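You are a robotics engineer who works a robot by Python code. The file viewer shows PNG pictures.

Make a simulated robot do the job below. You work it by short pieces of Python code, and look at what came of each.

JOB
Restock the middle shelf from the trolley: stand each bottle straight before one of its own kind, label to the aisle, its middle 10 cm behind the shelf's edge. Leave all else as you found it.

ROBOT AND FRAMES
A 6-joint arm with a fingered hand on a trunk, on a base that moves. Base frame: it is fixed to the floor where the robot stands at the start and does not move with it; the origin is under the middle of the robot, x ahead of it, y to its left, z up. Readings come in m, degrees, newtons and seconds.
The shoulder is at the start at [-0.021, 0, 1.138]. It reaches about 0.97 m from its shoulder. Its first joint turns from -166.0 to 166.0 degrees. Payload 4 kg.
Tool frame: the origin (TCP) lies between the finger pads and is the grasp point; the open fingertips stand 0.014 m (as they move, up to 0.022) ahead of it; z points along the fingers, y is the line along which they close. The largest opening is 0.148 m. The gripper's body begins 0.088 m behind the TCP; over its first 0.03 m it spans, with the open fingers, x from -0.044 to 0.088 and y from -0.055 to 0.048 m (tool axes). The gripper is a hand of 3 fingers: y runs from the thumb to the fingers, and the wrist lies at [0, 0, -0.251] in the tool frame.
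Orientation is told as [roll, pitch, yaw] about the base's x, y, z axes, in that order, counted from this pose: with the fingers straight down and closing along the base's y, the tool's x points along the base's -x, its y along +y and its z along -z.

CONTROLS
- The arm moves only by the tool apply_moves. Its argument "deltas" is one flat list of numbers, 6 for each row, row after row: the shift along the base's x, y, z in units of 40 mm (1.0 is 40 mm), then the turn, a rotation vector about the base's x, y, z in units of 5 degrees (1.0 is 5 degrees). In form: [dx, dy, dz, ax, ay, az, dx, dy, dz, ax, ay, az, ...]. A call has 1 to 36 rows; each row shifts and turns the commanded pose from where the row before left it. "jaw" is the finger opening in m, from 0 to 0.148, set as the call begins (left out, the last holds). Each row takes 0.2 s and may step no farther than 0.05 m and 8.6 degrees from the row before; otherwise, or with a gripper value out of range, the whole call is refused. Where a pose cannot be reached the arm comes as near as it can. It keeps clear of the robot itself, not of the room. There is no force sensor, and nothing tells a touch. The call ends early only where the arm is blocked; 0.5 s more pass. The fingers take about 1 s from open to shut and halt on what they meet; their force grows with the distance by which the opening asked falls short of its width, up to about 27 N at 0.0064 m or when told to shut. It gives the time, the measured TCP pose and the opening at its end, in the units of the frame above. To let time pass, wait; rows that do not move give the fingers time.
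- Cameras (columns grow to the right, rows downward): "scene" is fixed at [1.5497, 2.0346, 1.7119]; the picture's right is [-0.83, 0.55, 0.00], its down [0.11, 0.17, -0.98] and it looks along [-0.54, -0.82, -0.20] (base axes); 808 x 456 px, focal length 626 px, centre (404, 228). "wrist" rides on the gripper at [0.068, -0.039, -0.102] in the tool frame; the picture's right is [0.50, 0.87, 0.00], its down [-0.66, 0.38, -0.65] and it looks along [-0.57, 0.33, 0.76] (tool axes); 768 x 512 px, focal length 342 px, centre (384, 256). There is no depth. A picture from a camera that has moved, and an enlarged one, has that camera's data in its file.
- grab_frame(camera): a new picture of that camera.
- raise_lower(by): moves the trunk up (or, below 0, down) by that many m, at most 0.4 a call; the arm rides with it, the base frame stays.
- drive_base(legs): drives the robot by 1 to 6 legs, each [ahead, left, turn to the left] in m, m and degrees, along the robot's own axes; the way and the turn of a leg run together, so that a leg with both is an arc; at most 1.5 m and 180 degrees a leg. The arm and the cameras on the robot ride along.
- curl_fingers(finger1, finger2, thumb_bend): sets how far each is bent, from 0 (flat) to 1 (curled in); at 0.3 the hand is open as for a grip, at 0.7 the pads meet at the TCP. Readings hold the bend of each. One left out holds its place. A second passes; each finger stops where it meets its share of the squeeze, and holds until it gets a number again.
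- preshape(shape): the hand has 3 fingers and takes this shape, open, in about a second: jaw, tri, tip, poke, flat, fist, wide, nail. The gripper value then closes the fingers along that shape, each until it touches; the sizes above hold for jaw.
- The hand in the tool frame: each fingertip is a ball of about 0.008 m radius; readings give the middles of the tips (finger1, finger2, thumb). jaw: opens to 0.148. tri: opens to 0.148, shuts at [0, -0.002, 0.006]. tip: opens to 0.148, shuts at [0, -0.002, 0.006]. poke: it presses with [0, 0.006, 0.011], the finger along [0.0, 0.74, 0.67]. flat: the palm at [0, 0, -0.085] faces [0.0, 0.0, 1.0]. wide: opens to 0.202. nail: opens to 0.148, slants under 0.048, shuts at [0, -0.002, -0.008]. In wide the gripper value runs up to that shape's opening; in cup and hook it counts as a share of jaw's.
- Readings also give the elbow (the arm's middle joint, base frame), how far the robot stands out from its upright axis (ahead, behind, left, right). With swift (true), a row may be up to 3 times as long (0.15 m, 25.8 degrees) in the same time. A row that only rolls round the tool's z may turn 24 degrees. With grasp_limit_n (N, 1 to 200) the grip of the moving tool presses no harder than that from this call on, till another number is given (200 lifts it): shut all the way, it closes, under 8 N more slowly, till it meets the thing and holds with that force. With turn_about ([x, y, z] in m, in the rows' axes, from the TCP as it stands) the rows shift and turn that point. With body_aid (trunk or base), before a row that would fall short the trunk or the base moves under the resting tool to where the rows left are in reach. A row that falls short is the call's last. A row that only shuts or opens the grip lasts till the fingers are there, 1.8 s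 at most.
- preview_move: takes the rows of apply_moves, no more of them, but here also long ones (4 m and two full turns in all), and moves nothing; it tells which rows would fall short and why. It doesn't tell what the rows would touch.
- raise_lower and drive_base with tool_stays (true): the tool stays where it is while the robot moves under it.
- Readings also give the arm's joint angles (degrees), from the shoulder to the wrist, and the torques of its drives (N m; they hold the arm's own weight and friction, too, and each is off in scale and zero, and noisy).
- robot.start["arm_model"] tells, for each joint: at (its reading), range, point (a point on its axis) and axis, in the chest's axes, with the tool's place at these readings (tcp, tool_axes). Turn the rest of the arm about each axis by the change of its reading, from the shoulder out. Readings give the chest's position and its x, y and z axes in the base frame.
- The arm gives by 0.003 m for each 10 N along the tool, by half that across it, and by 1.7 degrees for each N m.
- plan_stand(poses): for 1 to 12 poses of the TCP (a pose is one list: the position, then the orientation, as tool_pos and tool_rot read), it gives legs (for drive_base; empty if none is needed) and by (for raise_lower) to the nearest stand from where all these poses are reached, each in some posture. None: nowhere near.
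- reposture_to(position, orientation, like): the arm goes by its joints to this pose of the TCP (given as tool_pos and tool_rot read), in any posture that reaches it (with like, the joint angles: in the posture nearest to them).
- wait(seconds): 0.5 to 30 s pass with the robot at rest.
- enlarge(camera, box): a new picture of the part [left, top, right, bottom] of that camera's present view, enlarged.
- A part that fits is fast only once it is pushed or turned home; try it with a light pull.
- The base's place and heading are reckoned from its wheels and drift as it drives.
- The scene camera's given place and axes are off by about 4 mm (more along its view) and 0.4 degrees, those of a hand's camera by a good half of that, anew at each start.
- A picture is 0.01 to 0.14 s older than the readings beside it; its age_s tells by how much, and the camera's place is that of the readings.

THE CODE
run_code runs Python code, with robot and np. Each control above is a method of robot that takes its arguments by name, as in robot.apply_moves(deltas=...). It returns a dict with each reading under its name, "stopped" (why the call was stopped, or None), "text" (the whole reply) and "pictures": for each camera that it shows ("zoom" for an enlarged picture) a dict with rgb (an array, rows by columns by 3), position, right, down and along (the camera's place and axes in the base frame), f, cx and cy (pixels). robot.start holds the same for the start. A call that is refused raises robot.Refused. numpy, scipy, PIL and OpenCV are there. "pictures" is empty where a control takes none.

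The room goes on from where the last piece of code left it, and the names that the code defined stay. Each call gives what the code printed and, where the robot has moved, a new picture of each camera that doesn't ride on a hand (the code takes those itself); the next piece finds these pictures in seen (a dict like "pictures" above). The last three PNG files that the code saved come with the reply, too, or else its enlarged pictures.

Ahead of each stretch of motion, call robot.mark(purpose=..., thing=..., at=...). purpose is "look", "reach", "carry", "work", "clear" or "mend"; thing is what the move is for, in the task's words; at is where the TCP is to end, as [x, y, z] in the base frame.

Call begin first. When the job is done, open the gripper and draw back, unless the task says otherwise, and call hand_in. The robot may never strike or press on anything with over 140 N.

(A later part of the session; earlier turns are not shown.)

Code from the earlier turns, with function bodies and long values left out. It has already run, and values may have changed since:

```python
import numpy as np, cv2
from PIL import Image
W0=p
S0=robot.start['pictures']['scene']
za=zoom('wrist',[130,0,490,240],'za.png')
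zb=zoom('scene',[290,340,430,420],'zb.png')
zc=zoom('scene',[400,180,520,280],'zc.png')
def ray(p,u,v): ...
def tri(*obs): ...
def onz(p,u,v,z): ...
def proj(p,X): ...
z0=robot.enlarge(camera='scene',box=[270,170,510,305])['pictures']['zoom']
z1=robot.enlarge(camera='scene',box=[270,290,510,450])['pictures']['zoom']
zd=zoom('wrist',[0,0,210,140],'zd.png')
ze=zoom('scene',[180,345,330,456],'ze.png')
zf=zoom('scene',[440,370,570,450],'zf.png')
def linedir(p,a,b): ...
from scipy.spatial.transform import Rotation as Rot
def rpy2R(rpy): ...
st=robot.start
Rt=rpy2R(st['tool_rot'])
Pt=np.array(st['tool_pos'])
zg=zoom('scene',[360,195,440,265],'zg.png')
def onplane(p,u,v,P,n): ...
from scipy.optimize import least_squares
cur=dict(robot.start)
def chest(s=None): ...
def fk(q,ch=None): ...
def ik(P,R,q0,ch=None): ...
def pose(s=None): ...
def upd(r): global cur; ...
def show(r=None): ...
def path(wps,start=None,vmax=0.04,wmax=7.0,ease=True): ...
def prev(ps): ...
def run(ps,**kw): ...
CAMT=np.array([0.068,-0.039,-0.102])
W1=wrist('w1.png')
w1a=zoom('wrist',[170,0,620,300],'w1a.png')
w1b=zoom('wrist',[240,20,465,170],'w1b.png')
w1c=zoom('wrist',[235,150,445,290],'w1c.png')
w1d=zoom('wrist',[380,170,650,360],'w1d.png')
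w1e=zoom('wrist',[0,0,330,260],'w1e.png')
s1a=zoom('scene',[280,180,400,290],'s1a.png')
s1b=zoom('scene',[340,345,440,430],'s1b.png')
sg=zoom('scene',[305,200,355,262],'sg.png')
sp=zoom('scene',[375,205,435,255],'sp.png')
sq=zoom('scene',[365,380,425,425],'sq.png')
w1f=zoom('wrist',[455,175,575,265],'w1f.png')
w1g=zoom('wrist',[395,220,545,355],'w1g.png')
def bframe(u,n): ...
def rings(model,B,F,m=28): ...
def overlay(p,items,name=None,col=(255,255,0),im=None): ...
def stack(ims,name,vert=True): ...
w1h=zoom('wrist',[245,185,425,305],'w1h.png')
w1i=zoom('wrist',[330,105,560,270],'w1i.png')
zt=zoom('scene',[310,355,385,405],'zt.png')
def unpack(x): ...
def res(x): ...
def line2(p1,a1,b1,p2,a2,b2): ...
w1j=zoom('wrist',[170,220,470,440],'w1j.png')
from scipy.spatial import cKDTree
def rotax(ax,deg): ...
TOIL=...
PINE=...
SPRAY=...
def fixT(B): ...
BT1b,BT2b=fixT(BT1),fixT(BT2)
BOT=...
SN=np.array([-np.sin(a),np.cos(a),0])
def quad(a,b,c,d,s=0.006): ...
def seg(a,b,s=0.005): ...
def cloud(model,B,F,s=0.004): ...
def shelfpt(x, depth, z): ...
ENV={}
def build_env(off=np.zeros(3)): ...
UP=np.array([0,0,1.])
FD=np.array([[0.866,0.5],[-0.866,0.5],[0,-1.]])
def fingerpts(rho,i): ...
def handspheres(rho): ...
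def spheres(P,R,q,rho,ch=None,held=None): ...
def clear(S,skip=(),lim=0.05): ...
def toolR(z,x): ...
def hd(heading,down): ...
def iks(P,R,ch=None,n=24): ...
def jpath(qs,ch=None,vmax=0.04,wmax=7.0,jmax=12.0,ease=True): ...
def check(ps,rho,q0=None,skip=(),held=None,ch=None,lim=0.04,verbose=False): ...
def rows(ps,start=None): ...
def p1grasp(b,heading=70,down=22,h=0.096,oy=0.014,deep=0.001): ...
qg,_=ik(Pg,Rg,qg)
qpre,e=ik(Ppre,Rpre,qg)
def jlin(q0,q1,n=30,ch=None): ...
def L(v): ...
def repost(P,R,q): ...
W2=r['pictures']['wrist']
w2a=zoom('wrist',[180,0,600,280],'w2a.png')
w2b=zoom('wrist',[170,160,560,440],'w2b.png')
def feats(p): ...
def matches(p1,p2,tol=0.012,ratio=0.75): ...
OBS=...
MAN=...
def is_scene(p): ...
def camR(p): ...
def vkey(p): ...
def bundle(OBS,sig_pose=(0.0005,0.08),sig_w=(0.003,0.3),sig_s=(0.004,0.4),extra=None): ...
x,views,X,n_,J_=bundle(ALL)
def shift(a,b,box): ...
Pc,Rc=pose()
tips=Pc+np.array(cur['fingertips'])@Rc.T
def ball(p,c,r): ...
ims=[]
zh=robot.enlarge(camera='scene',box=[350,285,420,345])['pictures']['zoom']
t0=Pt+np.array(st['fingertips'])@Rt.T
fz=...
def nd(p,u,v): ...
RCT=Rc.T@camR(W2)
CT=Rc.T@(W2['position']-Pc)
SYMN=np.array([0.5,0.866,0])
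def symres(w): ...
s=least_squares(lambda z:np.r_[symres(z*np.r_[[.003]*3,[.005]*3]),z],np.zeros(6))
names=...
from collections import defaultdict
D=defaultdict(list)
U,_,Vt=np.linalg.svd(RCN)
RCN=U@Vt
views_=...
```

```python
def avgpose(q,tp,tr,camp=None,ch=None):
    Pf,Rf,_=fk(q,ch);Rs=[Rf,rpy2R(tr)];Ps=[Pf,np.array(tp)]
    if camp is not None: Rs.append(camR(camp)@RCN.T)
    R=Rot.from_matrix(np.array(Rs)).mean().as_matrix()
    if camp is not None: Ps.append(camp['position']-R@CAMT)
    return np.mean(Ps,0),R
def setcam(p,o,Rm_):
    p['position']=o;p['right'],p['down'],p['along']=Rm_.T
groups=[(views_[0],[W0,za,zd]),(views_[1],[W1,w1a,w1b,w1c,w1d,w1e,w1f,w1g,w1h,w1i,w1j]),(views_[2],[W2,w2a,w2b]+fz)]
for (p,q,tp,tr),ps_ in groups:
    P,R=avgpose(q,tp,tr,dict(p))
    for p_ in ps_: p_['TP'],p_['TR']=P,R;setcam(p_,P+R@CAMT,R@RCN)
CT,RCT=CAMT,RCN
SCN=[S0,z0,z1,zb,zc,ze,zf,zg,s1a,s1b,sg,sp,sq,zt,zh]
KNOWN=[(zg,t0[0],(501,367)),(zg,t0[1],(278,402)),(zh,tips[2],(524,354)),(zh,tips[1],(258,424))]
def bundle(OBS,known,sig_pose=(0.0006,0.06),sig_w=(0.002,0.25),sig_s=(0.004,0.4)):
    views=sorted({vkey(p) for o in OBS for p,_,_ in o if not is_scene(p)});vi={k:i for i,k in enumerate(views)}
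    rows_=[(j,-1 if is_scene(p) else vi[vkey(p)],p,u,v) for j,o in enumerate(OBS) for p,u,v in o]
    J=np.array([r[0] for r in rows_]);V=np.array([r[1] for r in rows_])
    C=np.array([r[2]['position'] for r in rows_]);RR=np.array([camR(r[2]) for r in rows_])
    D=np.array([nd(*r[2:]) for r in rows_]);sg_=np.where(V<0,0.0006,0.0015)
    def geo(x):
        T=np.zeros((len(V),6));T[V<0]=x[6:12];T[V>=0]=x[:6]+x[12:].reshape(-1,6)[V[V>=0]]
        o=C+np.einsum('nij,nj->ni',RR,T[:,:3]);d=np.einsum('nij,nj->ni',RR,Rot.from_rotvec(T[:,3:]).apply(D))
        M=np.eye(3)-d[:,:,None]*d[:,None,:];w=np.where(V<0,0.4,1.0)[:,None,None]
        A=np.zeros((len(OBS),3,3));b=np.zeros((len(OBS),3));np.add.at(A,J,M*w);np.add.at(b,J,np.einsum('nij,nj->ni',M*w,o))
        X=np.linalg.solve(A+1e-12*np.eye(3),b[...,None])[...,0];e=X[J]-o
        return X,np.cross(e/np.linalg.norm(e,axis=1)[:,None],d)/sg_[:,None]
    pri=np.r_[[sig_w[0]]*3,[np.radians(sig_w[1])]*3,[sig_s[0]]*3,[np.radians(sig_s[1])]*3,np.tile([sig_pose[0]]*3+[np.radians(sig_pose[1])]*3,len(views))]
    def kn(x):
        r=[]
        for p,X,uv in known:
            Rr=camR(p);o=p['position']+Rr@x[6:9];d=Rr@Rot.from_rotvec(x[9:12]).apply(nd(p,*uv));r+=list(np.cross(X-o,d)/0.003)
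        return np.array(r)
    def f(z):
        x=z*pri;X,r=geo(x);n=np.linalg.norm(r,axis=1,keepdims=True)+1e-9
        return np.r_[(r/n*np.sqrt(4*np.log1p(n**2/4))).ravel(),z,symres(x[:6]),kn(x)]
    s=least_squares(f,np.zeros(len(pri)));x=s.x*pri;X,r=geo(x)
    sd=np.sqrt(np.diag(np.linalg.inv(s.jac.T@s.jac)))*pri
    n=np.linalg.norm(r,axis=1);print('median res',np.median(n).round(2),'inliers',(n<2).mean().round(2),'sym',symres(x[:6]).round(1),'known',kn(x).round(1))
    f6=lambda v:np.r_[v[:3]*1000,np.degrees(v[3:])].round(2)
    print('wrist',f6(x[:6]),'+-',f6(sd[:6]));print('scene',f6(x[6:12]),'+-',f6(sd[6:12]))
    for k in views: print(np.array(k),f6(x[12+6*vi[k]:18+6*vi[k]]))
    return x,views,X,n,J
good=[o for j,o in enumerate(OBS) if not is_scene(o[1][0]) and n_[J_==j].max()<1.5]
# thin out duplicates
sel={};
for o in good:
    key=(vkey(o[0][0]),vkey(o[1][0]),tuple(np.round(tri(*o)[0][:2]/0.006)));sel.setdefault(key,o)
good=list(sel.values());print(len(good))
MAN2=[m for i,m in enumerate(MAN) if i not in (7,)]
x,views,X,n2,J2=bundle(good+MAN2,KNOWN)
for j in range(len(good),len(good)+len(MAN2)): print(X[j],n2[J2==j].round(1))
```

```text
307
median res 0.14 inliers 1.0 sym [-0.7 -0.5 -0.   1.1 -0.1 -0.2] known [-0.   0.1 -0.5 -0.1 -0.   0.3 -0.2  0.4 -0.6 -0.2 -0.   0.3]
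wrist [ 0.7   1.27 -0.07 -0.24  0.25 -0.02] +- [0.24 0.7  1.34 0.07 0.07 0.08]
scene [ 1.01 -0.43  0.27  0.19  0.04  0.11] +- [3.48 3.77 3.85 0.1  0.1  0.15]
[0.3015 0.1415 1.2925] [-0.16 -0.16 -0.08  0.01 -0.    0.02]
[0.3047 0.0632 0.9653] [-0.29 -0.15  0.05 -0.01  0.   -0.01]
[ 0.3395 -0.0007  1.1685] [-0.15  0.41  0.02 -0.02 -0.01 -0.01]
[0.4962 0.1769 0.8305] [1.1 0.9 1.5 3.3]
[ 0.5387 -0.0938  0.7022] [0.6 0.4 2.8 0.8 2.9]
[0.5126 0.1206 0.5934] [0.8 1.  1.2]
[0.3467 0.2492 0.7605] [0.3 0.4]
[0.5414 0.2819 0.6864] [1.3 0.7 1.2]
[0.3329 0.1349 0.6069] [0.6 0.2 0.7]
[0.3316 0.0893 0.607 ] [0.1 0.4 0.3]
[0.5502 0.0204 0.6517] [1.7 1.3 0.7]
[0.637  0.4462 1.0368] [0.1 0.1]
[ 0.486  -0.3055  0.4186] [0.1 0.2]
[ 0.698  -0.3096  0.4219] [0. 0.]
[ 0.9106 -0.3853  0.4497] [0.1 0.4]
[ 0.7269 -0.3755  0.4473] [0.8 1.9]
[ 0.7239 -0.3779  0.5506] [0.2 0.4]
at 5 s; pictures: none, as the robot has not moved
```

```python
XW,XS=x[:6].copy(),x[6:12].copy()
def applyx(p,t):
    Rr=camR(p);setcam(p,np.array(p['position'])+Rr@t[:3],Rr@Rot.from_rotvec(t[3:]).as_matrix())
for _,ps_ in groups:
    k=[i for i,v in enumerate(views) if v==vkey(ps_[0])][0]
    for p_ in ps_: applyx(p_,XW+x[12+6*k:18+6*k])
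SPOS=np.array(S0['position']).copy()
for p_ in SCN: applyx(p_,XS)
def cal(p,r=None):
    if np.linalg.norm(np.array(p['position'])-SPOS)<0.01: applyx(p,XS);return p
    P,R=avgpose(cur['joint angles'],cur['tool_pos'],cur['tool_rot'],p,chest())
    p['TP'],p['TR']=P,R;setcam(p,P+R@CAMT,R@RCN);applyx(p,XW);return p
def zoom(cam,box,name=None):
    p=cal(robot.enlarge(camera=cam,box=box)['pictures']['zoom'])
    if name: Image.fromarray(p['rgb']).save(name)
    return p
def wrist(name=None):
    p=cal(robot.grab_frame(camera='wrist')['pictures']['wrist'])
    if name: Image.fromarray(p['rgb']).save(name)
    return p
def sdf(model,B,F,X):
    M=np.array(model,float);l=(X-B)@F;h=np.clip(l[:,2],M[0,0],M[-1,0]);c,a,b,e=[np.interp(h,M[:,0],M[:,k]) for k in range(1,5)]
    w=l[:,0]-c;n=l[:,1];rr=np.hypot(w,n)+1e-9;k=(np.abs(w/a)**e+np.abs(n/b)**e)**(1/e)+1e-9
    dr=rr*(1-1/k);dh=np.maximum(M[0,0]-l[:,2],l[:,2]-M[-1,0])
    return np.where((dr>0)&(dh>0),np.hypot(dr,dh),np.maximum(dr,dh))
def fitb(b,sil,pts=(),sig=(0.02,10),free=np.ones(6),extra=None):
    model,B,F=b;c=B+F[:,2]*0.1;rays=[]
    for p,uvs in sil:
        for uv in uvs:
            o,d=ray(p,*uv);t=(c-o)@d;rays.append(o+d*(t+np.linspace(-0.2,0.2,401))[:,None])
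    rays=np.array(rays).reshape(-1,3)
    def mk(z):
        z=z*free;Fn=Rot.from_rotvec(z[3:]*np.radians(sig[1])).as_matrix()@F;return c+z[:3]*sig[0]-Fn[:,2]*0.1,Fn
    def f(z):
        Bn,Fn=mk(z);r=list(sdf(model,Bn,Fn,rays).reshape(-1,401).min(1)/0.001) if len(rays) else []
        for loc,p,uv in pts:
            o,d=ray(p,*uv);r+=list(np.cross(Bn+Fn@np.array(loc)-o,d)/0.001)
        if extra: r+=list(extra(Bn,Fn))
        return np.r_[r,z]
    s=least_squares(f,np.zeros(6)+1e-3,loss='soft_l1',diff_step=None,x_scale=1.0);Bn,Fn=mk(s.x)
    print('res',s.fun[:-6].round(1),'\nB',Bn,'u',Fn[:,2],'n',Fn[:,1]);return [model,Bn,Fn]
silP1=[(w2a,[(104,225),(110,130),(118,40),(165,281),(207,268),(232,208),(270,110),(273,50),(130,268)]),
       (w1f,[(104,175),(205,62),(330,100),(470,168),(175,280),(300,372),(430,434),(654,385),(580,466),(570,315),(135,95)]),
       (sq,[(400,330),(412,210),(596,150),(580,265)]),(za,[(552,60),(580,112),(675,100),(650,133),(660,40)])]
b=BOT['P1'];BOT['P1']=fitb([PINE,b[1]+[0.002,0.003,0.008],b[2]],silP1,[((0,0,0.203),w1f,(590,403)),((0,0,0.203),za,(650,103))])
silS1=[(w2a,[(260,285),(290,235),(350,202),(410,187),(300,320),(400,310),(450,278),(480,160),(505,226)]),
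       (w1g,[(213,150),(250,50),(295,22),(360,65),(384,140),(250,240),(300,270)]),
       (sq,[(88,230),(95,130),(97,340),(322,270),(320,360),(200,425)])]
b=BOT['S1'];BOT['S1']=fitb([SPRAY,b[1]+[0.002,0.003,0.008],b[2]],silS1)
print('nozzle local',(X[len(good)]-BOT['S1'][1])@BOT['S1'][2])
it=rings(*BOT['P1'])+rings(*BOT['S1'])
stack([overlay(w2a,it),overlay(w1d,it)],'o1.png');overlay(s1b,it,'o2.png');
```

```text
res [-0.5  0.2  0.1 -0.8  1.4  0.7  0.2 -0.4 -0.8  1.   0.3  1.   1.2  1.4  0.5  0.7  0.1  0.3 -2.7  1.4 -2.1 -4.6  5.   5.   0.1  4.5  1.5  1.2 -1.  -0.2  0.1
  0.  -0.5  1.1  0.2] 
B [0.3487 0.2101 0.5624] u [-0.0063  0.1941  0.981 ] n [-0.0002  0.981  -0.1941]
res [-1.6 -1.6  0.2 -0.9 -2.4 -1.8  1.2 -4.3 -3.4  1.3  3.3  0.7 -3.   0.2 -0.1 -1.9 -0.9  0.5 -0.4  1.1  2.2  0. ] 
B [0.4519 0.1949 0.5605] u [-0.003  -0.0739  0.9973] n [-0.0394  0.9965  0.0738]
nozzle local [-0.0452  0.0003  0.2705]
at 5 s; pictures: o1.png, o2.png
```

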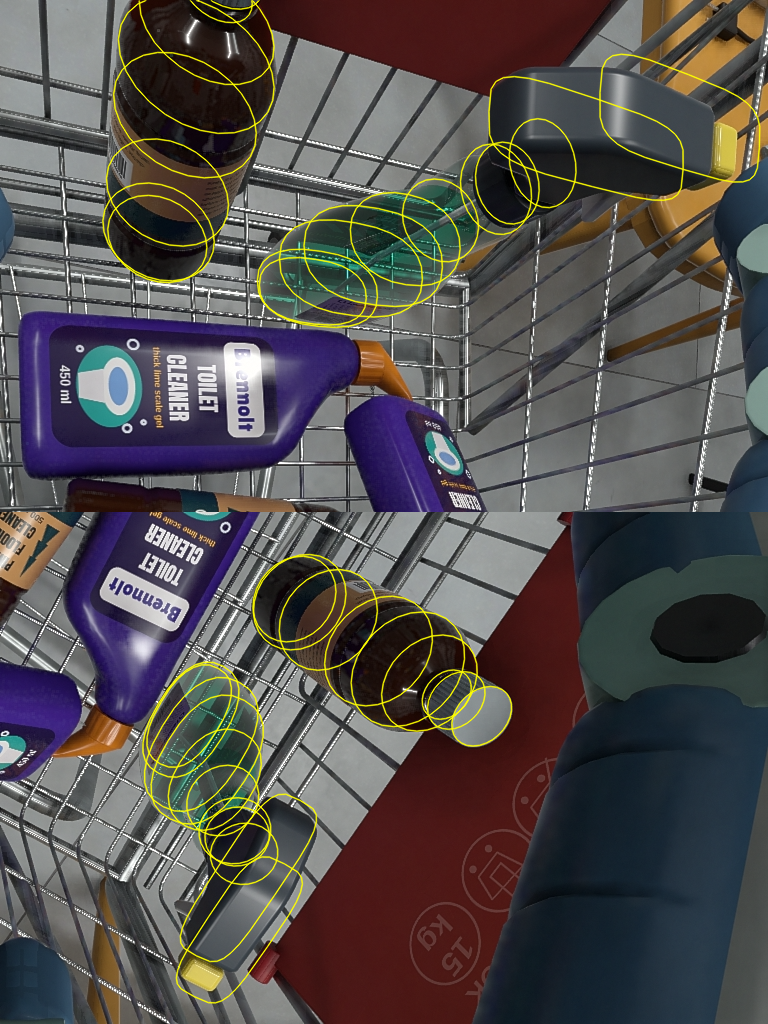

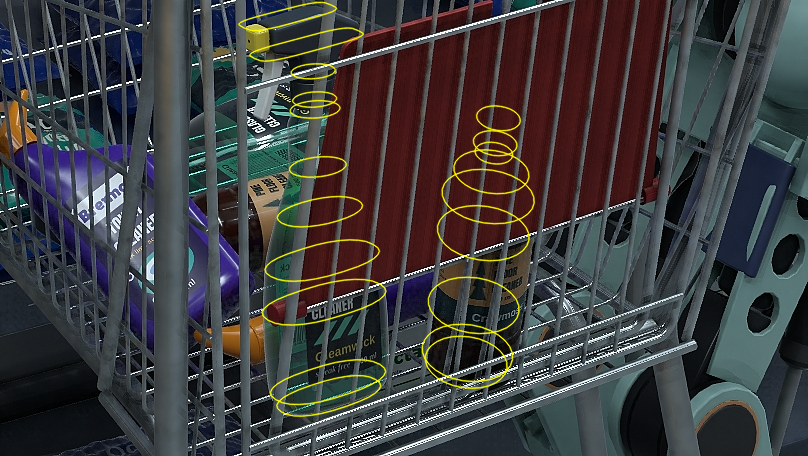

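```python
sh=np.array([0.002,0.004,0.009])
b=BOT['T2'];BOT['T2']=fitb([TOIL,b[1]+sh,b[2]],[(w2a,[(19,340),(21,440),(70,312),(180,319),(300,327),(60,478),(150,476),(250,470),(305,430),(365,340),(365,386)]),
   (w1i,[(322,100),(280,190),(240,275),(380,72),(460,108),(480,165),(430,260),(370,360),(264,428),(308,455),(255,355)]),(za,[(388,20),(515,10),(480,115),(410,85),(454,160),(422,135)])])
b=BOT['P2'];BOT['P2']=fitb([PINE,b[1]+sh,b[2]],[(w2b,[(150,190),(250,198),(340,208),(140,312),(240,316),(340,318),(104,260),(405,290),(400,228),(425,245)]),
   (w1i,[(195,55),(150,125),(100,205),(305,130),(250,210),(200,280),(275,55),(57,290),(140,347),(55,338),(103,358)])])
b=BOT['T1'];BOT['T1']=fitb([TOIL,b[1]+sh,b[2]],[(w2b,[(392,135),(410,200),(445,290),(480,345),(555,410),(600,395),(585,340),(545,240),(500,150),(440,104)]),
   (w1h,[(650,197),(500,165),(370,145),(230,195),(125,211),(115,298),(250,327),(400,345),(540,362),(640,310),(672,240)]),(za,[(240,58),(380,85),(170,92),(170,158),(300,183),(405,130),(120,95),(120,141)]),
   (zt,[(200,165),(310,155),(440,260),(510,360),(140,250)])],[((-0.004,0,0.236),w2b,(590,490)),((-0.004,0,0.236),w1h,(33,185))])
b=BOT['S2'];BOT['S2']=fitb([SPRAY,b[1]+sh,b[2]],[(w1b,[(225,85),(185,220),(175,330),(180,440),(420,200),(385,280),(330,390),(290,450),(290,68),(380,105)]),(w1c,[(183,150),(248,170),(195,70),(290,70)]),(w2b,[(150,422),(250,405),(340,404),(380,402)])])
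it=sum([rings(*BOT[k]) for k in ('T1','T2','P2','S2')],[])
stack([overlay(w2b,it),overlay(w1a,it)],'o1.png');overlay(s1b,it,'o2.png')
print(linedir(ze,(0,385),(488,258))[1],linedir(z0,(85,363),(715,262))[1],linedir(zf,(150,376),(315,324))[1],linedir(zf,(357,296),(808,147))[1],onz(zf,336,345,0))
SP=np.array([0.486,-0.3055,0])
for nm,(pp,uv) in dict(tagL=(s1a,(322,96)),tagR=(s1a,(435,82)),tag2L=(zc,(374,47)),tag2R=(zc,(469,42)),midL=(s1a,(222,401)),midR=(zc,(505,298)),upb=(s1a,(207,47)),postL=(s1a,(213,300)),postR=(zc,(565,300))).items():
    print(nm,onplane(pp,*uv,SP,SN))
```

```text
res [-0.5  0.9  1.1  0.8  1.7 -0.3  1.   0.6 -0.6  0.7  0.1  2.2  1.5  1.  -0.2  2.   0.1  0.7 -1.9  1.3 -1.   2.8 -1.1  4.1  7.2  4.8  2.8 -0.3] 
B [0.2797 0.1017 0.6082] u [ 0.9952  0.0873 -0.0442] n [0.0241 0.2189 0.9754]
res [ 0.2  1.4  1.1 -1.1  0.1  0.3  1.  -2.   1.1 -0.1  1.6  1.5  0.9 -0.1  0.2 -0.2  0.4  2.1  0.4 -0.4 -1.1] 
B [0.3017 0.0293 0.6095] u [ 0.9956 -0.0833 -0.043 ] n [ 0.0428 -0.0035  0.9991]
res [-0.6  0.9  0.   0.6 -0.9  0.2  0.4 -0.7 -3.8  0.2 -0.1 -0.5 -1.3 -1.3  2.1  0.3 -0.4 -1.2  0.8  0.1  0.6 -1.   3.8 -2.7  2.6  1.5 -0.1  0.9  0.7 -0.1  6.9
  4.3 -2.5  1.4 -0.5  2.  -1.7  0.5  8.6 -1.6] 
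B [0.4979 0.1104 0.5964] u [ 0.2063 -0.8838  0.42  ] n [0.4043 0.4678 0.7859]
res [ 0.4 -0.4 -0.1 -0.8  4.  -1.1 -1.3  0.1 -0.6  0.4 -0.2 -0.1  1.2  0.3 -1.2  1.7  2.  -2.6] 
B [ 0.2659 -0.1122  0.6181] u [ 0.9864  0.1347 -0.0937] n [ 0.124  -0.2384  0.9632]
-2.3219290912066906 -0.8736789652928358 -3.918821459662313 -2.6509674657104094 [-0.5368 -0.2502  0.    ]
tagL [ 0.4136 -0.3025  1.3027]
tagR [ 0.2878 -0.2972  1.3067]
tag2L [-0.2654 -0.274   1.3069]
tag2R [-0.3883 -0.2689  1.3032]
midL [ 0.5312 -0.3074  1.0032]
midR [-0.4444 -0.2665  1.0195]
upb [ 0.5332 -0.3075  1.3612]
postL [ 0.5367 -0.3076  1.108 ]
postR [-0.528  -0.263   1.0072]
at 5 s; pictures: o1.png, o2.png
```

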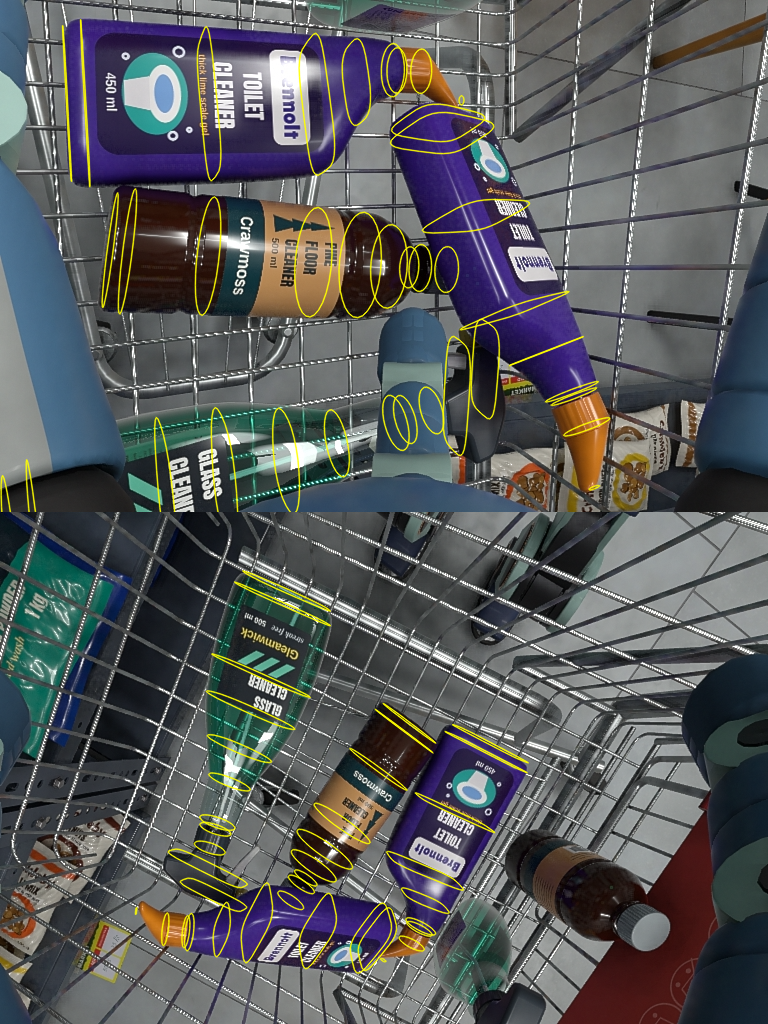

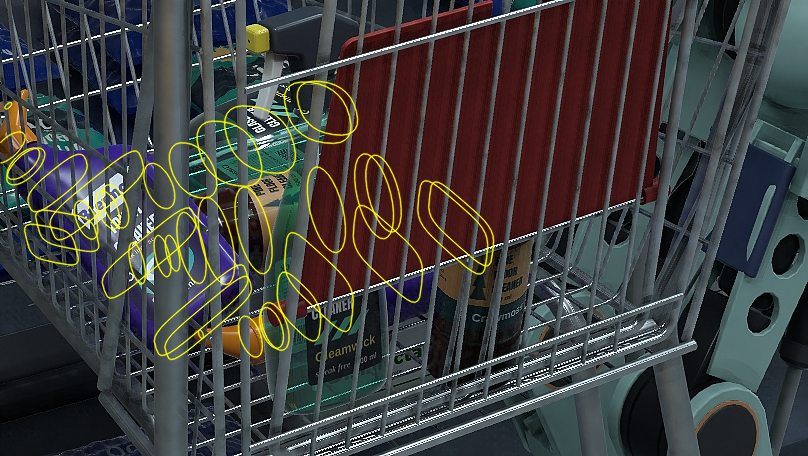

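```python
BOT['T2']=[TOIL,BT2b[0]+[0.003,0.004,0.005],BT2b[1]]
BOT['S2']=[SPRAY,np.array([0.26,-0.115,0.61]),bframe([1,0.15,0],[0,0.08,1])]
ZS=1.006
def build_env(off=np.zeros(3)):
    fl=lambda y:0.564-0.085*(y-0.1);t=np.array([0.001,0.003,0.010])
    FF,FN,BF,BN=[0.555,-0.18,fl(-.18)],[0.225,-0.18,fl(-.18)],[0.583,0.24,fl(.24)],[0.185,0.24,fl(.24)]
    rFF,rFN,rBF,rBN=[np.array(v)+t for v in ([0.583,-0.28,0.817],[0.205,-0.28,0.817],[0.642,0.334,0.95],[0.122,0.326,0.95])]
    E={'floor':(quad(FF,FN,BN,BF,0.004),0),'far':(quad(FF,BF,rBF,rFF),0.003),'near':(quad(FN,BN,rBN,rFN),0.005),'front':(quad(FF,FN,rFN,rFF),0.004),
       'back':(quad([0.583,0.253,0.555],[0.185,0.253,0.555],rBN,rBF),0.004),
       'handle':(np.concatenate([seg([0.10,0.436,1.037],[0.66,0.448,1.037]),seg(rBF,[0.64,0.448,1.037]),seg(rBN,[0.118,0.436,1.037])]),0.02)}
    sp=shelfpt
    E['shelf']=(np.concatenate([quad(sp(-0.55,0,ZS),sp(1.2,0,ZS),sp(1.2,0.4,ZS),sp(-0.55,0.4,ZS),0.006),quad(sp(-0.55,0,ZS),sp(1.2,0,ZS),sp(1.2,0,ZS-0.09),sp(-0.55,0,ZS-0.09))]),0)
    E['upper']=(np.concatenate([quad(sp(-0.55,0,1.36),sp(1.2,0,1.36),sp(1.2,0.4,1.36),sp(-0.55,0.4,1.36),0.01),quad(sp(-0.55,0,1.36),sp(1.2,0,1.36),sp(1.2,0,1.8),sp(-0.55,0,1.8),0.01)]),0)
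    E['tags']=(np.concatenate([quad(sp(a_,0,1.302),sp(b_,0,1.302),sp(b_,0,1.37),sp(a_,0,1.37)) for a_,b_ in TAGS]),0)
    E['posts']=(np.concatenate([quad(sp(a_,0,0),sp(b_,0,0),sp(b_,0,1.8),sp(a_,0,1.8),0.01) for a_,b_ in ((0.53,0.65),(-0.58,-0.52))]),0)
    ENV.clear()
    for k,(pts,r) in E.items(): ENV[k]=(cKDTree(pts+off),r)
    for k,b in BOT.items(): ENV[k]=(cKDTree(cloud(*b)+off),0)
TAGS=((0.287,0.414),(-0.39,-0.265))
for nm,(pp,uv) in dict(g1=(s1a,(243,318)),g2=(s1a,(357,304)),p2=(s1a,(607,276)),t1=(s1a,(740,256)),p1=(zg,(181,360))).items():
    BOT[nm][1]=onz(pp,*uv,ZS);print(nm,BOT[nm][1])
BOT['t2'][1]=BOT['t1'][1]+[-0.137,0.005,0]
build_env()
u=BOT['P1'][2][:,2]
Pg,Rg=p1grasp(BOT['P1']);qg,_=ik(Pg,Rg,qg);print(Pg,clear(spheres(Pg,Rg,qg,0.069),lim=0.03))
Rpre=toolR(hd(72,27),u);Ppre=Pg-Rg[:,2]*0.085+np.array([0.006,0,0.03])
ps=path([(Ppre,Rpre)],vmax=0.035);check(ps,0.069);check(path([(Pg-Rg[:,2]*0.04+[0.001,0,0.008],Rg),(Pg,Rg)],start=(Ppre,Rpre),vmax=0.012),0.069,q0=qpre,lim=0.02);prev(ps)
```

```text
g1 [ 0.3735 -0.6034  1.006 ]
g2 [ 0.2362 -0.5915  1.006 ]
p2 [-0.0794 -0.5512  1.006 ]
t1 [-0.2761 -0.5519  1.006 ]
p1 [ 0.0571 -0.5472  1.006 ]
[0.3603 0.2212 0.6582] {'th-back': 0.005, 'f2-S1': 0.005, 'f1-P1': 0.007, 'f2-P1': 0.007, 'th-P1': 0.01, 'f2-T2': 0.015, 'f1-back': 0.028}
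6 rows; end q [ 11.3  72.1   0.  120.2 -74.9 -68.   65.8] max joint step 6.5 ik err 0.0 [('f1-S1', (0.022, 3)), ('wrist-near', (0.028, 5)), ('fore-near', (0.035, 5))]
10 rows; end q [ -0.5  84.3   0.  107.1 -63.8 -75.2  68.1] max joint step 1.9 ik err 0.0 [('f2-S1', (0.005, 9)), ('th-back', (0.005, 9)), ('f1-P1', (0.007, 9)), ('f2-P1', (0.007, 9)), ('th-P1', (0.01, 9)), ('f2-T2', (0.013, 5))]
6 rows: every row is in reach
fingertips at the last pose, as now bent (base frame): [[0.385, 0.174, 0.783], [0.375, 0.11, 0.657], [0.262, 0.177, 0.713]]
at 5 s; pictures: scene
```

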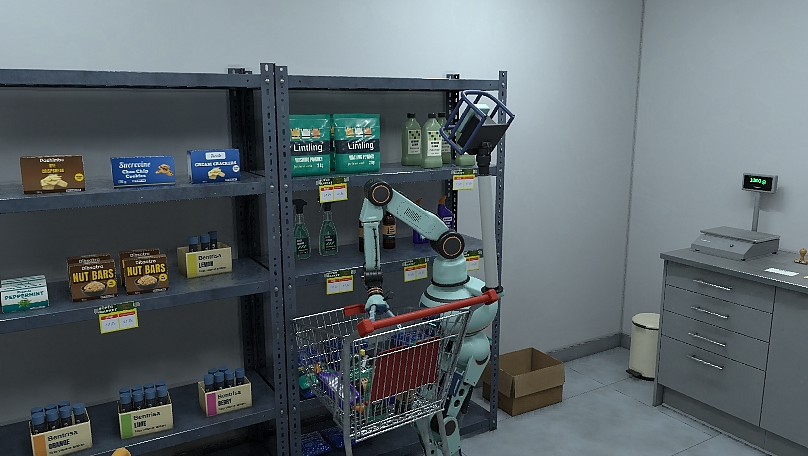

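```python
def pose(s=None):
    s=s or cur
    return avgpose(s['joint angles'],s['tool_pos'],s['tool_rot'],None,chest(s))
ps=path([(Ppre,Rpre)],vmax=0.035)
r=run(ps,jaw=0.122)
print(cur['fingertips'],pose()[0]-Ppre)
W3=wrist('w3.png')
it=sum([rings(*BOT[k]) for k in ('P1','S1','T2')],[])
w3a=zoom('wrist',[150,0,620,400])
overlay(w3a,it,'o1.png');
```

```text
stopped None | pos [0.3379, 0.1466, 0.7201] rot [7.4, 62.8, -99.5] gap 0.1206 bend [0.37, 0.38, 0.38] q [11.3, 72.1, 0.0, 120.1, -75.2, -67.9, 66.1] base [0.0008, -0.0048, -0.1] t 6.8
[[0.0592, 0.0348, 0.0056], [-0.0589, 0.0345, 0.0064], [-0.0004, -0.07, 0.006]] [-0.0006 -0.0002  0.0001]
at 7 s; pictures: scene, w3.png, o1.png
```

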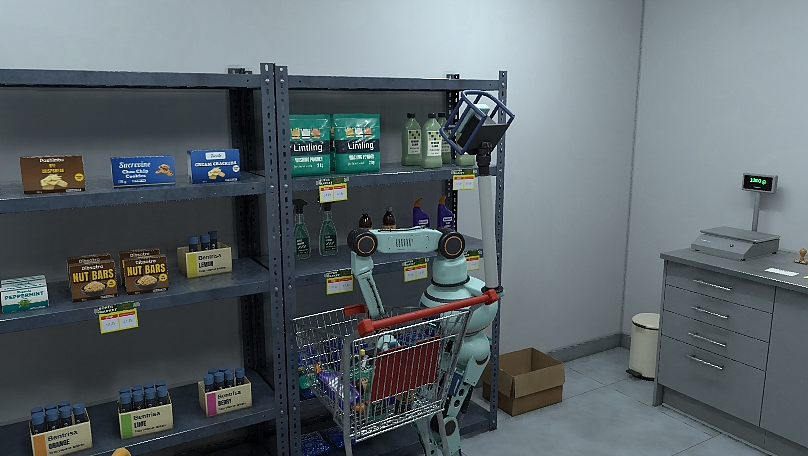

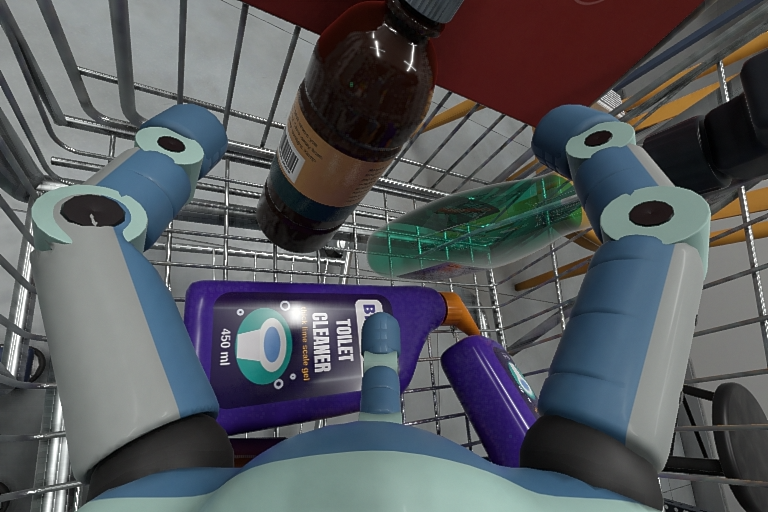

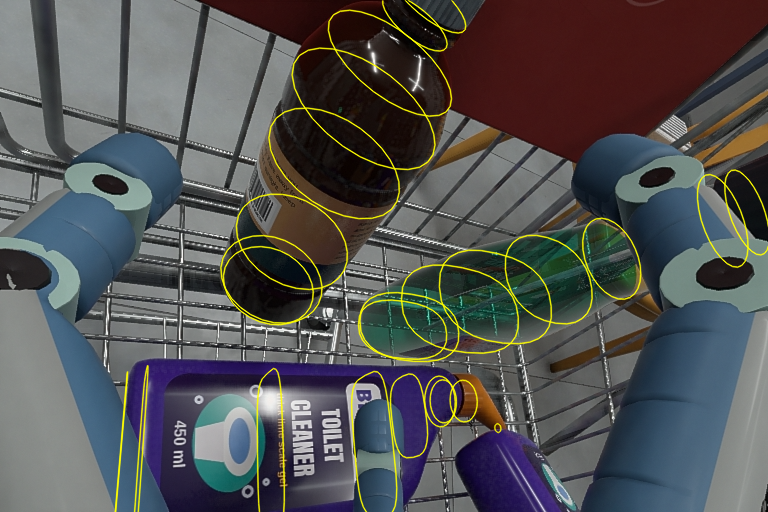

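```python
def toolpt(p,u,v,xplane=0.0105):
    o,d=ray(p,u,v);o=p['TR'].T@(o-p['TP']);d=p['TR'].T@d;return o+d*(xplane-o[0])/d[0]
print('open B,A',toolpt(W2,136,128),toolpt(W2,118,211));print('0.07 B,A',toolpt(W3,170,143),toolpt(W3,93,211))
```

```text
open B,A [ 0.0105 -0.0743 -0.0199] [ 0.0105 -0.0637 -0.0478]
0.07 B,A [ 0.0105 -0.0665 -0.0197] [ 0.0105 -0.0663 -0.0501]
at 7 s; pictures: none, as the robot has not moved
```

```python
def fingerpts(rho,i):
    rA=np.interp(rho,[0.008,0.04,0.07,0.082,0.109],[0.052,0.065,0.0665,0.064,0.078]);rB=np.interp(rho,[0.008,0.07,0.082,0.109],[0.029,0.0665,0.0745,0.096])
    zt=np.interp(rho,[0.082,0.109],[0.006,-0.012])
    pl=np.array([[0.038,-0.088],[rA,-0.049+(zt-0.006)*0.4],[rB,-0.020+(zt-0.006)*0.7],[rho+0.001,zt]])
    P=np.concatenate([seg(np.r_[pl[k],0],np.r_[pl[k+1],0],0.008)[:,:2] for k in range(3)])
    return np.c_[P[:,:1]*FD[i],P[:,1]]
for hdg,dn,h,oy,dp in ((70,22,0.096,0.014,0.001),(71,22,0.094,0.013,-0.001),(70,20,0.094,0.013,0.0),(72,22,0.094,0.013,-0.002)):
    Pg,Rg=p1grasp(BOT['P1'],hdg,dn,h,oy,dp);qg,_=ik(Pg,Rg,qg);print(Pg,clear(spheres(Pg,Rg,qg,0.069),lim=0.03))
```

```text
[0.3629 0.2286 0.6567] {'th-back': 0.002, 'f2-S1': 0.004, 'f2-P1': 0.007, 'f1-P1': 0.008, 'th-P1': 0.01, 'f2-T2': 0.01, 'f1-back': 0.024}
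[0.3613 0.2269 0.655 ] {'th-back': 0.004, 'f1-P1': 0.006, 'f2-P1': 0.006, 'f2-S1': 0.006, 'f2-T2': 0.008, 'th-P1': 0.011, 'f1-back': 0.025}
[0.3611 0.2261 0.6552] {'th-back': 0.004, 'f1-P1': 0.006, 'f2-P1': 0.006, 'f2-S1': 0.006, 'f2-T2': 0.006, 'th-P1': 0.012, 'f1-back': 0.029}
[0.361  0.2261 0.6551] {'th-back': 0.006, 'f1-P1': 0.006, 'f2-P1': 0.006, 'f2-S1': 0.006, 'f2-T2': 0.007, 'th-P1': 0.012, 'f1-back': 0.026}
at 7 s; pictures: none, as the robot has not moved
```

```python
Pg,Rg=p1grasp(BOT['P1'],71,22,0.095,0.0135,-0.001)
ps=path([(Pg-Rg[:,2]*0.04+[0.0005,0,0.008],Rg),(Pg,Rg)],vmax=0.015);check(ps,0.069,lim=0.012)
r=run(ps)
if not r['stopped']:
    r=upd(robot.apply_moves(deltas=[0.]*6,jaw=0.0));show(r)
print(cur['fingertips'],pose()[0]-Pg,cur['joint torques'])
W4=wrist('w4.png')
overlay(W4,rings(*BOT['P1'])+rings(*BOT['S1']),'o1.png');
s4=zoom('scene',[340,335,440,430],'s4.png')
```

```text
9 rows; end q [ -1.3  84.5   0.  106.1 -64.3 -74.7  69. ] max joint step 2.1 ik err 0.0 [('th-back', (0.004, 8)), ('f2-S1', (0.005, 8)), ('f1-P1', (0.007, 8)), ('f2-P1', (0.007, 8)), ('f2-T2', (0.009, 7)), ('th-P1', (0.011, 8))]
stopped None | pos [0.3628, 0.2287, 0.6567] rot [10.1, 67.7, -98.6] gap 0.1211 bend [0.37, 0.37, 0.38] q [-1.6, 84.4, 0.0, 106.3, -63.5, -75.0, 68.9] base [0.0008, -0.0048, -0.1] t 9.1
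stopped None | pos [0.3629, 0.2287, 0.657] rot [10.4, 67.7, -98.3] gap 0.0631 bend [0.66, 0.64, 0.46] q [-1.6, 84.4, 0.0, 106.3, -63.5, -75.0, 68.8] base [0.0008, -0.0048, -0.1] t 12.4
[[0.0131, 0.0161, 0.0013], [-0.0153, 0.018, 0.0008], [0.0002, -0.0513, 0.0047]] [0.0009 0.0017 0.0009] [-0.02, -18.32, -0.21, 1.74, -0.24, -0.42, 0.04]
at 12 s; pictures: scene, w4.png, o1.png, s4.png
```

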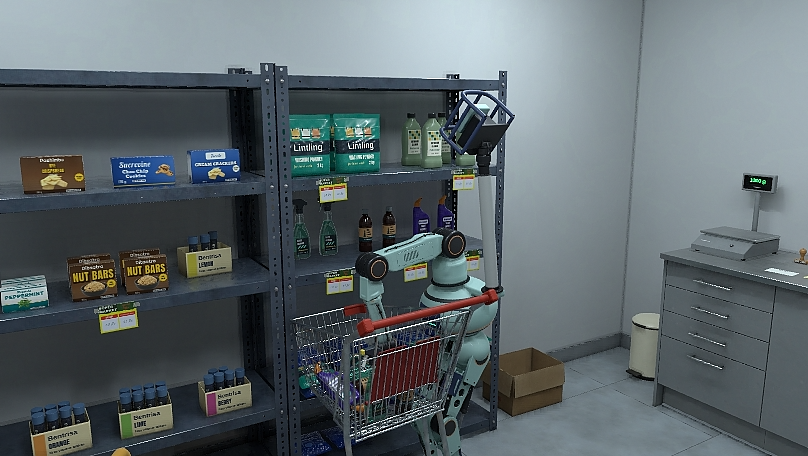

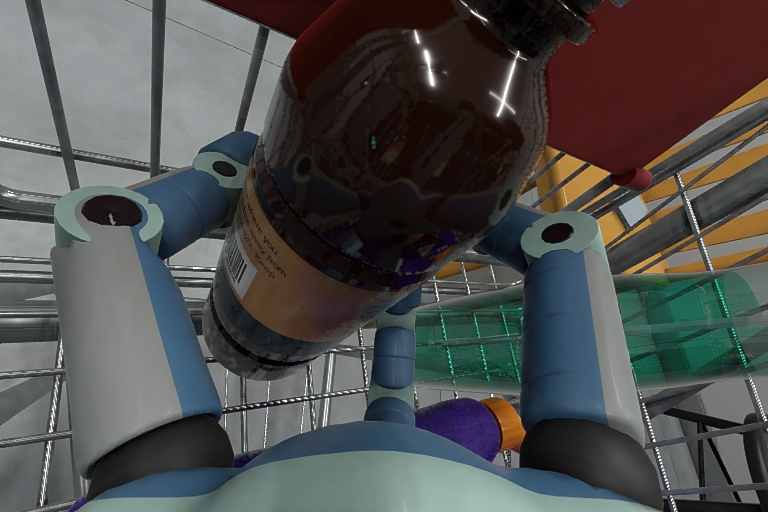

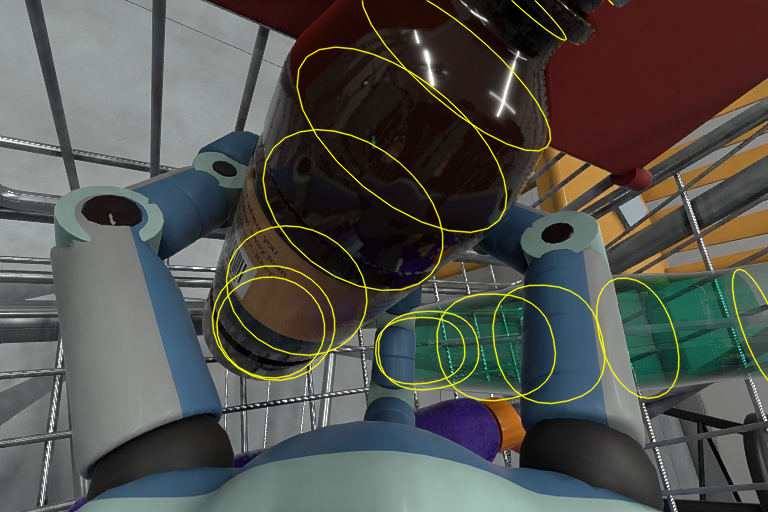

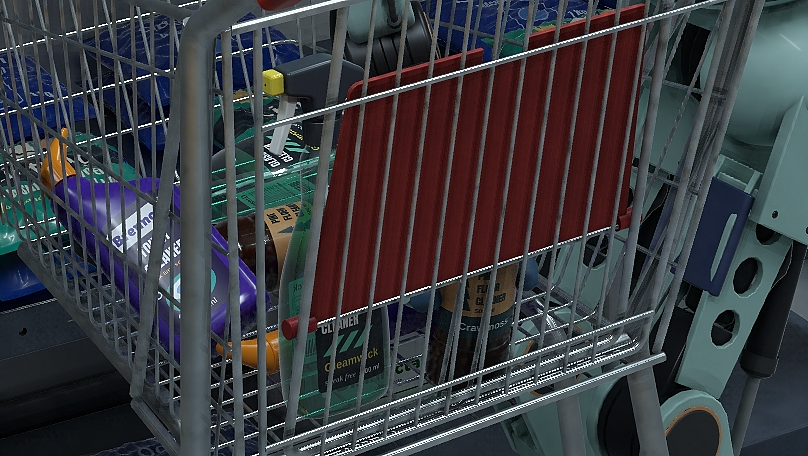

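```python
for uv in [(55,195),(55,255),(55,335),(50,410)]: print([onz(W2,*uv,z)[:2] for z in (0.1,0.3)])
for uv in [(400,38),(455,75),(492,55)]: print([onz(W1,*uv,z)[:2] for z in (0.1,0.3)])
print('caster',onz(W2,222,358,0.1),onz(W1,330,165,0.1))
silh=[(W4,[(296,40),(270,115),(240,200),(215,280),(204,320),(250,379),(340,342),(400,298),(470,245),(530,180),(549,120)])]
b=fitb(BOT['P1'],silh,sig=(0.005,5))
Pc,Rc=pose();print('in hand',Rc.T@(b[1]-Pc),Rc.T@b[2][:,2])
overlay(W4,rings(*b),'o1.png');
```

```text
[array([0.0178, 0.1806]), array([0.0842, 0.1532])]
[array([0.0227, 0.0653]), array([0.0879, 0.0646])]
[array([ 0.0291, -0.0877]), array([ 0.0929, -0.0531])]
[array([ 0.0279, -0.2294]), array([ 0.092 , -0.1621])]
[array([ 0.098 , -0.0814]), array([ 0.1434, -0.0661])]
[array([0.0981, 0.0979]), array([0.1435, 0.0797])]
[array([0.0062, 0.1588]), array([0.0688, 0.1292])]
caster [ 0.3209 -0.1582  0.1   ] [ 0.4903 -0.0946  0.1   ]
res [ 1.1 -0.5  0.  -0.3  0.   0.3 -0.5  0.  -0.   1.1 -0.4] 
B [0.345  0.2104 0.5628] u [-0.0079  0.1723  0.985 ] n [-0.0004  0.985  -0.1723]
in hand [-0.0949 -0.0175  0.0137] [ 0.9756  0.0069 -0.2197]
at 12 s; pictures: o1.png
```

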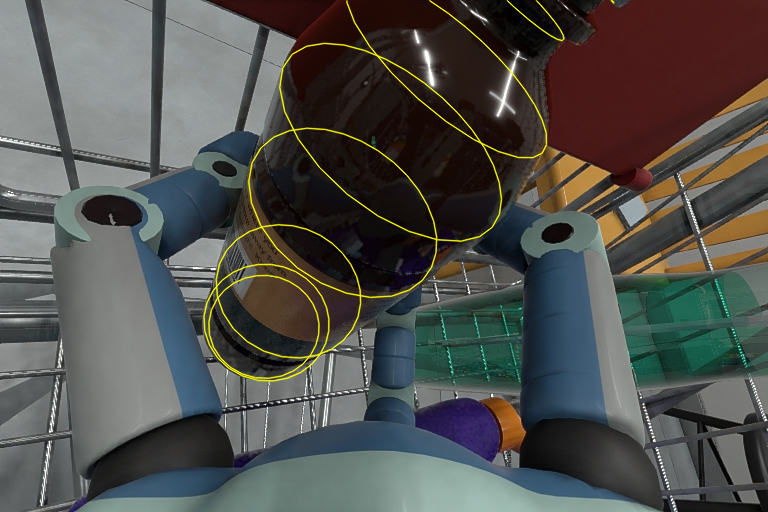

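```python
def tohand(b):
    P,R=pose();return [b[0],R.T@(b[1]-P),R.T@b[2]]
def toworld(h,P=None,R=None):
    if P is None: P,R=pose()
    return [h[0],P+R@h[1],R@h[2]]
b[2]=rotax(b[2][:,2],-14)@b[2]
HB=tohand(b);HC=cloud(*HB,s=0.008);print(HB[1:])
def upright(h,heading):
    "tool rotation that holds the bottle upright with the tool's z at this heading"
    u=h[2][:,2];z=np.array([0,0,1.]);f=z-u*(u@z);f/=np.linalg.norm(f)
    A=np.stack([f,np.cross(u,f),u],1);d=hd(heading,0);Bm=np.stack([d,np.cross(UP,d),UP],1);return Bm@A.T
del BOT['P1'];build_env()
Pc,Rc=pose();RH=[0.025,0.025,0.052]
wps=[(Pc+[-0.002,-0.008,0.025],Rc),(Pc+[-0.012,-0.07,0.11],Rc),([0.39,0.11,0.93],upright(HB,58)),([0.50,0.02,1.08],upright(HB,20)),([0.52,-0.11,1.13],upright(HB,-22))]
ps=path(wps,vmax=0.035,wmax=6.5);check(ps,RH,held=HC,verbose=True);prev(ps)
```

```text
[array([-0.0949, -0.0175,  0.0137]), array([[-0.0099,  0.2195,  0.9756],
       [-0.9971, -0.0753,  0.0069],
       [-0.0749,  0.9727, -0.2197]])]
0 [0.361 0.223 0.677] [ -1.  81.   0. 110. -64. -75.  68.] 0.0 [('th-back', 0.017), ('held-back', 0.017), ('f2-S1', 0.025)]
1 [0.358 0.206 0.706] [  2.  77.   0. 115. -67. -75.  67.] 0.0 [('held-T2', 0.021), ('f2-S1', 0.034), ('held-S1', 0.034)]
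2 [0.353 0.184 0.732] [  6.  73.   0. 119. -70. -74.  67.] 0.0 [('wrist-near', 0.036), ('held-T2', 0.037), ('f1-S1', 0.04)]
3 [0.351 0.163 0.759] [ 10.  69.   0. 123. -74. -73.  67.] 0.0 [('wrist-near', 0.034)]
4 [0.352 0.149 0.79 ] [ 12.  65.   0. 126. -75. -75.  68.] 0.0 [('wrist-near', 0.029), ('fore-near', 0.036), ('f1-S1', 0.039)]
5 [0.357 0.14  0.823] [ 14.  61.   0. 130. -76. -77.  69.] 0.0 [('wrist-near', 0.03), ('fore-near', 0.037)]
6 [0.365 0.132 0.855] [ 15.  57.   0. 133. -75. -78.  72.] 0.0 [('wrist-near', 0.04)]
7 [0.375 0.124 0.887] [ 16.  53.   0. 135. -75. -80.  75.] 0.0 []
8 [0.386 0.114 0.918] [ 18.  48.   0. 137. -75. -81.  78.] 0.0 []
9 [0.398 0.103 0.948] [ 18.  43.   0. 140. -71. -82.  81.] 0.0 []
10 [0.415 0.091 0.975] [ 18.  38.   0. 142. -65. -82.  84.] 0.0 []
11 [0.435 0.078 1.   ] [ 17.  33.   0. 143. -60. -80.  88.] 0.0 []
12 [0.455 0.065 1.024] [ 16.  28.   0. 143. -54. -78.  92.] 0.0 []
13 [0.475 0.05  1.048] [ 15.  24.   0. 143. -48. -74.  96.] 0.0 []
14 [0.492 0.034 1.068] [ 13.  20.   0. 143. -41. -70.  98.] 0.0 []
15 [0.501 0.017 1.082] [ 12.  17.   0. 144. -33. -67.  98.] 0.0 []
16 [ 0.506 -0.001  1.094] [ 11.  14.   0. 145. -25. -65.  97.] 0.0 []
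17 [ 0.51  -0.019  1.104] [  9.  12.   0. 145. -17. -62.  95.] 0.0 []
18 [ 0.514 -0.039  1.114] [  7.  10.   0. 144.  -8. -59.  93.] 0.0 []
19 [ 0.517 -0.059  1.121] [  6.   9.   0. 144.   1. -57.  90.] 0.0 []
20 [ 0.519 -0.08   1.127] [  5.   9.   0. 142.  10. -55.  86.] 0.0 []
21 [ 0.52  -0.101  1.13 ] [  4.   9.   0. 141.  19. -55.  83.] 0.0 []
22 [ 0.52 -0.11  1.13] [  3.   9.   0. 140.  22. -55.  81.] 0.0 []
23 rows; end q [  3.3   9.4   0.  140.2  22.3 -55.   81. ] max joint step 9.1 ik err 0.0 [('th-back', (0.017, 0)), ('held-back', (0.017, 0)), ('held-T2', (0.021, 1)), ('f2-S1', (0.025, 0)), ('held-floor', (0.027, 0)), ('wrist-near', (0.029, 4)), ('held-S1', (0.033, 0)), ('f2-T2', (0.033, 0)), ('f1-back', (0.034, 0))]
23 rows: every row is in reach
fingertips at the last pose, as now bent (base frame): [[0.517, -0.127, 1.141], [0.511, -0.126, 1.115], [0.543, -0.065, 1.128]]
at 12 s; pictures: scene
```

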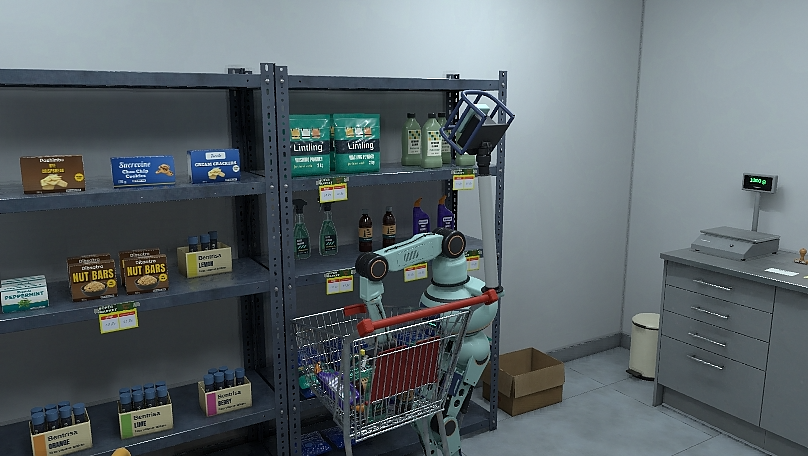

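```python
wps=[(Pc+[-0.002,-0.008,0.025],Rc),(Pc+[-0.010,-0.07,0.11],Rc),([0.405,0.11,0.93],upright(HB,58)),([0.53,0.02,1.08],upright(HB,20)),([0.54,-0.11,1.13],upright(HB,-25))]
ps=path([(Pc+[-0.001,-0.003,0.01],Rc)],vmax=0.01,ease=False)
ps+=path(wps,start=ps[-1],vmax=0.035,wmax=6.5);check(ps,RH,held=HC)
robot.mark(purpose='carry',thing='pine floor cleaner bottle',at=L(shelfpt(-0.08,0.10,1.10)))
r=run(ps);print(cur['fingertips'],cur['joint torques'])
W5=wrist('w5.png');overlay(W5,rings(*toworld(HB)),'o1.png')
s5=zoom('scene',[280,190,440,290]);overlay(s5,rings(*toworld(HB)),'o2.png');
```

```text
26 rows; end q [  1.   11.8   0.  135.8  29.2 -54.3  77.3] max joint step 9.3 ik err 0.0 [('th-back', (0.01, 0)), ('held-back', (0.01, 0)), ('held-floor', (0.013, 0)), ('f2-T2', (0.021, 0)), ('f2-S1', (0.022, 0)), ('held-T2', (0.023, 2)), ('f1-back', (0.027, 0)), ('wrist-near', (0.031, 6)), ('held-S1', (0.033, 2))]
stopped None | pos [0.5405, -0.1103, 1.1287] rot [3.0, 77.2, 158.4] gap 0.06 bend [0.71, 0.67, 0.45] q [1.5, 11.8, 0.0, 136.0, 28.1, -54.3, 77.6] base [0.0008, -0.0048, -0.1] t 18.0
[[0.0028, 0.0157, -0.0029], [-0.0119, 0.0145, 0.0005], [0.0002, -0.0513, 0.0047]] [-0.35, -17.17, -0.25, -7.34, -0.26, -2.35, 0.02]
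at 18 s; pictures: scene, w5.png, o1.png, o2.png
```

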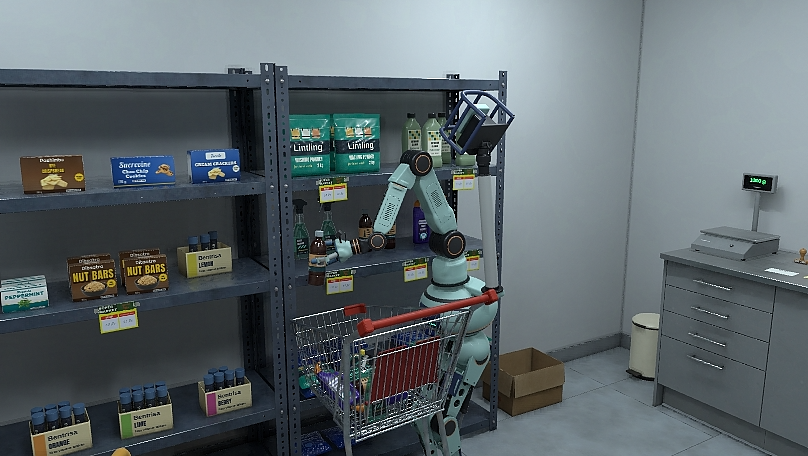

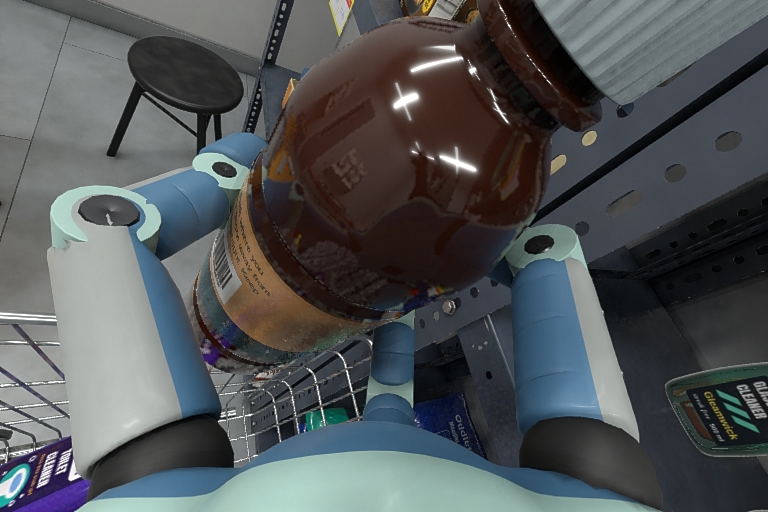

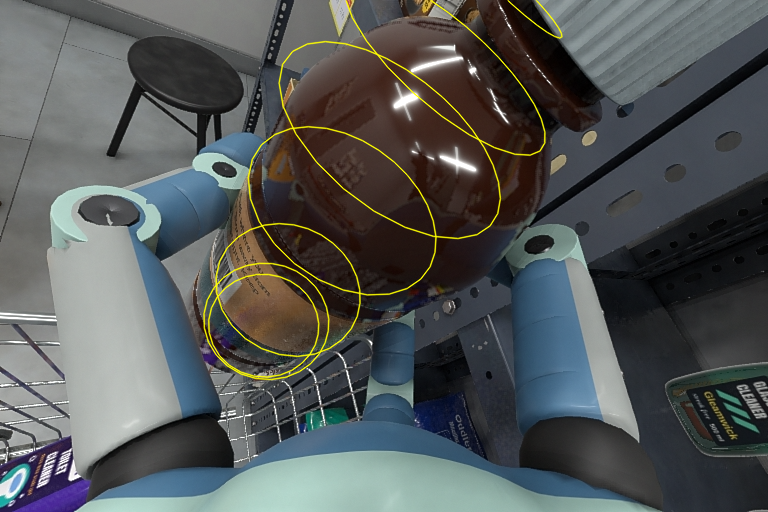

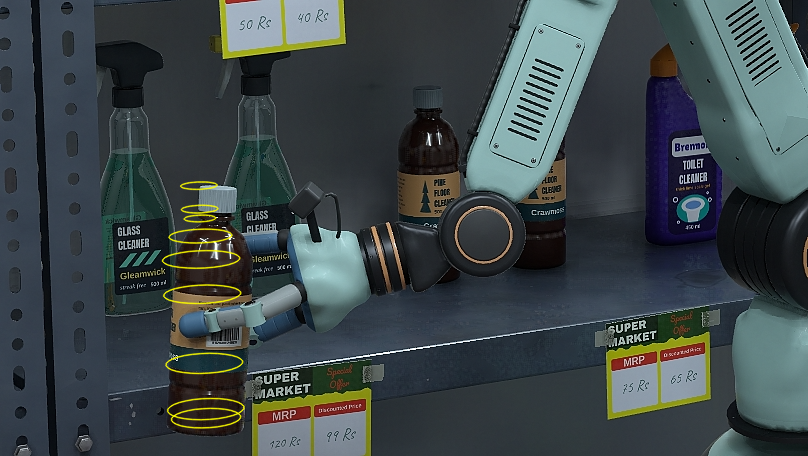

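```python
s5a=zoom('scene',[295,222,365,292],'s5a.png')
w5a=zoom('wrist',[380,150,768,512],'w5a.png')
```

```text
at 18 s; pictures: s5a.png, w5a.png
```

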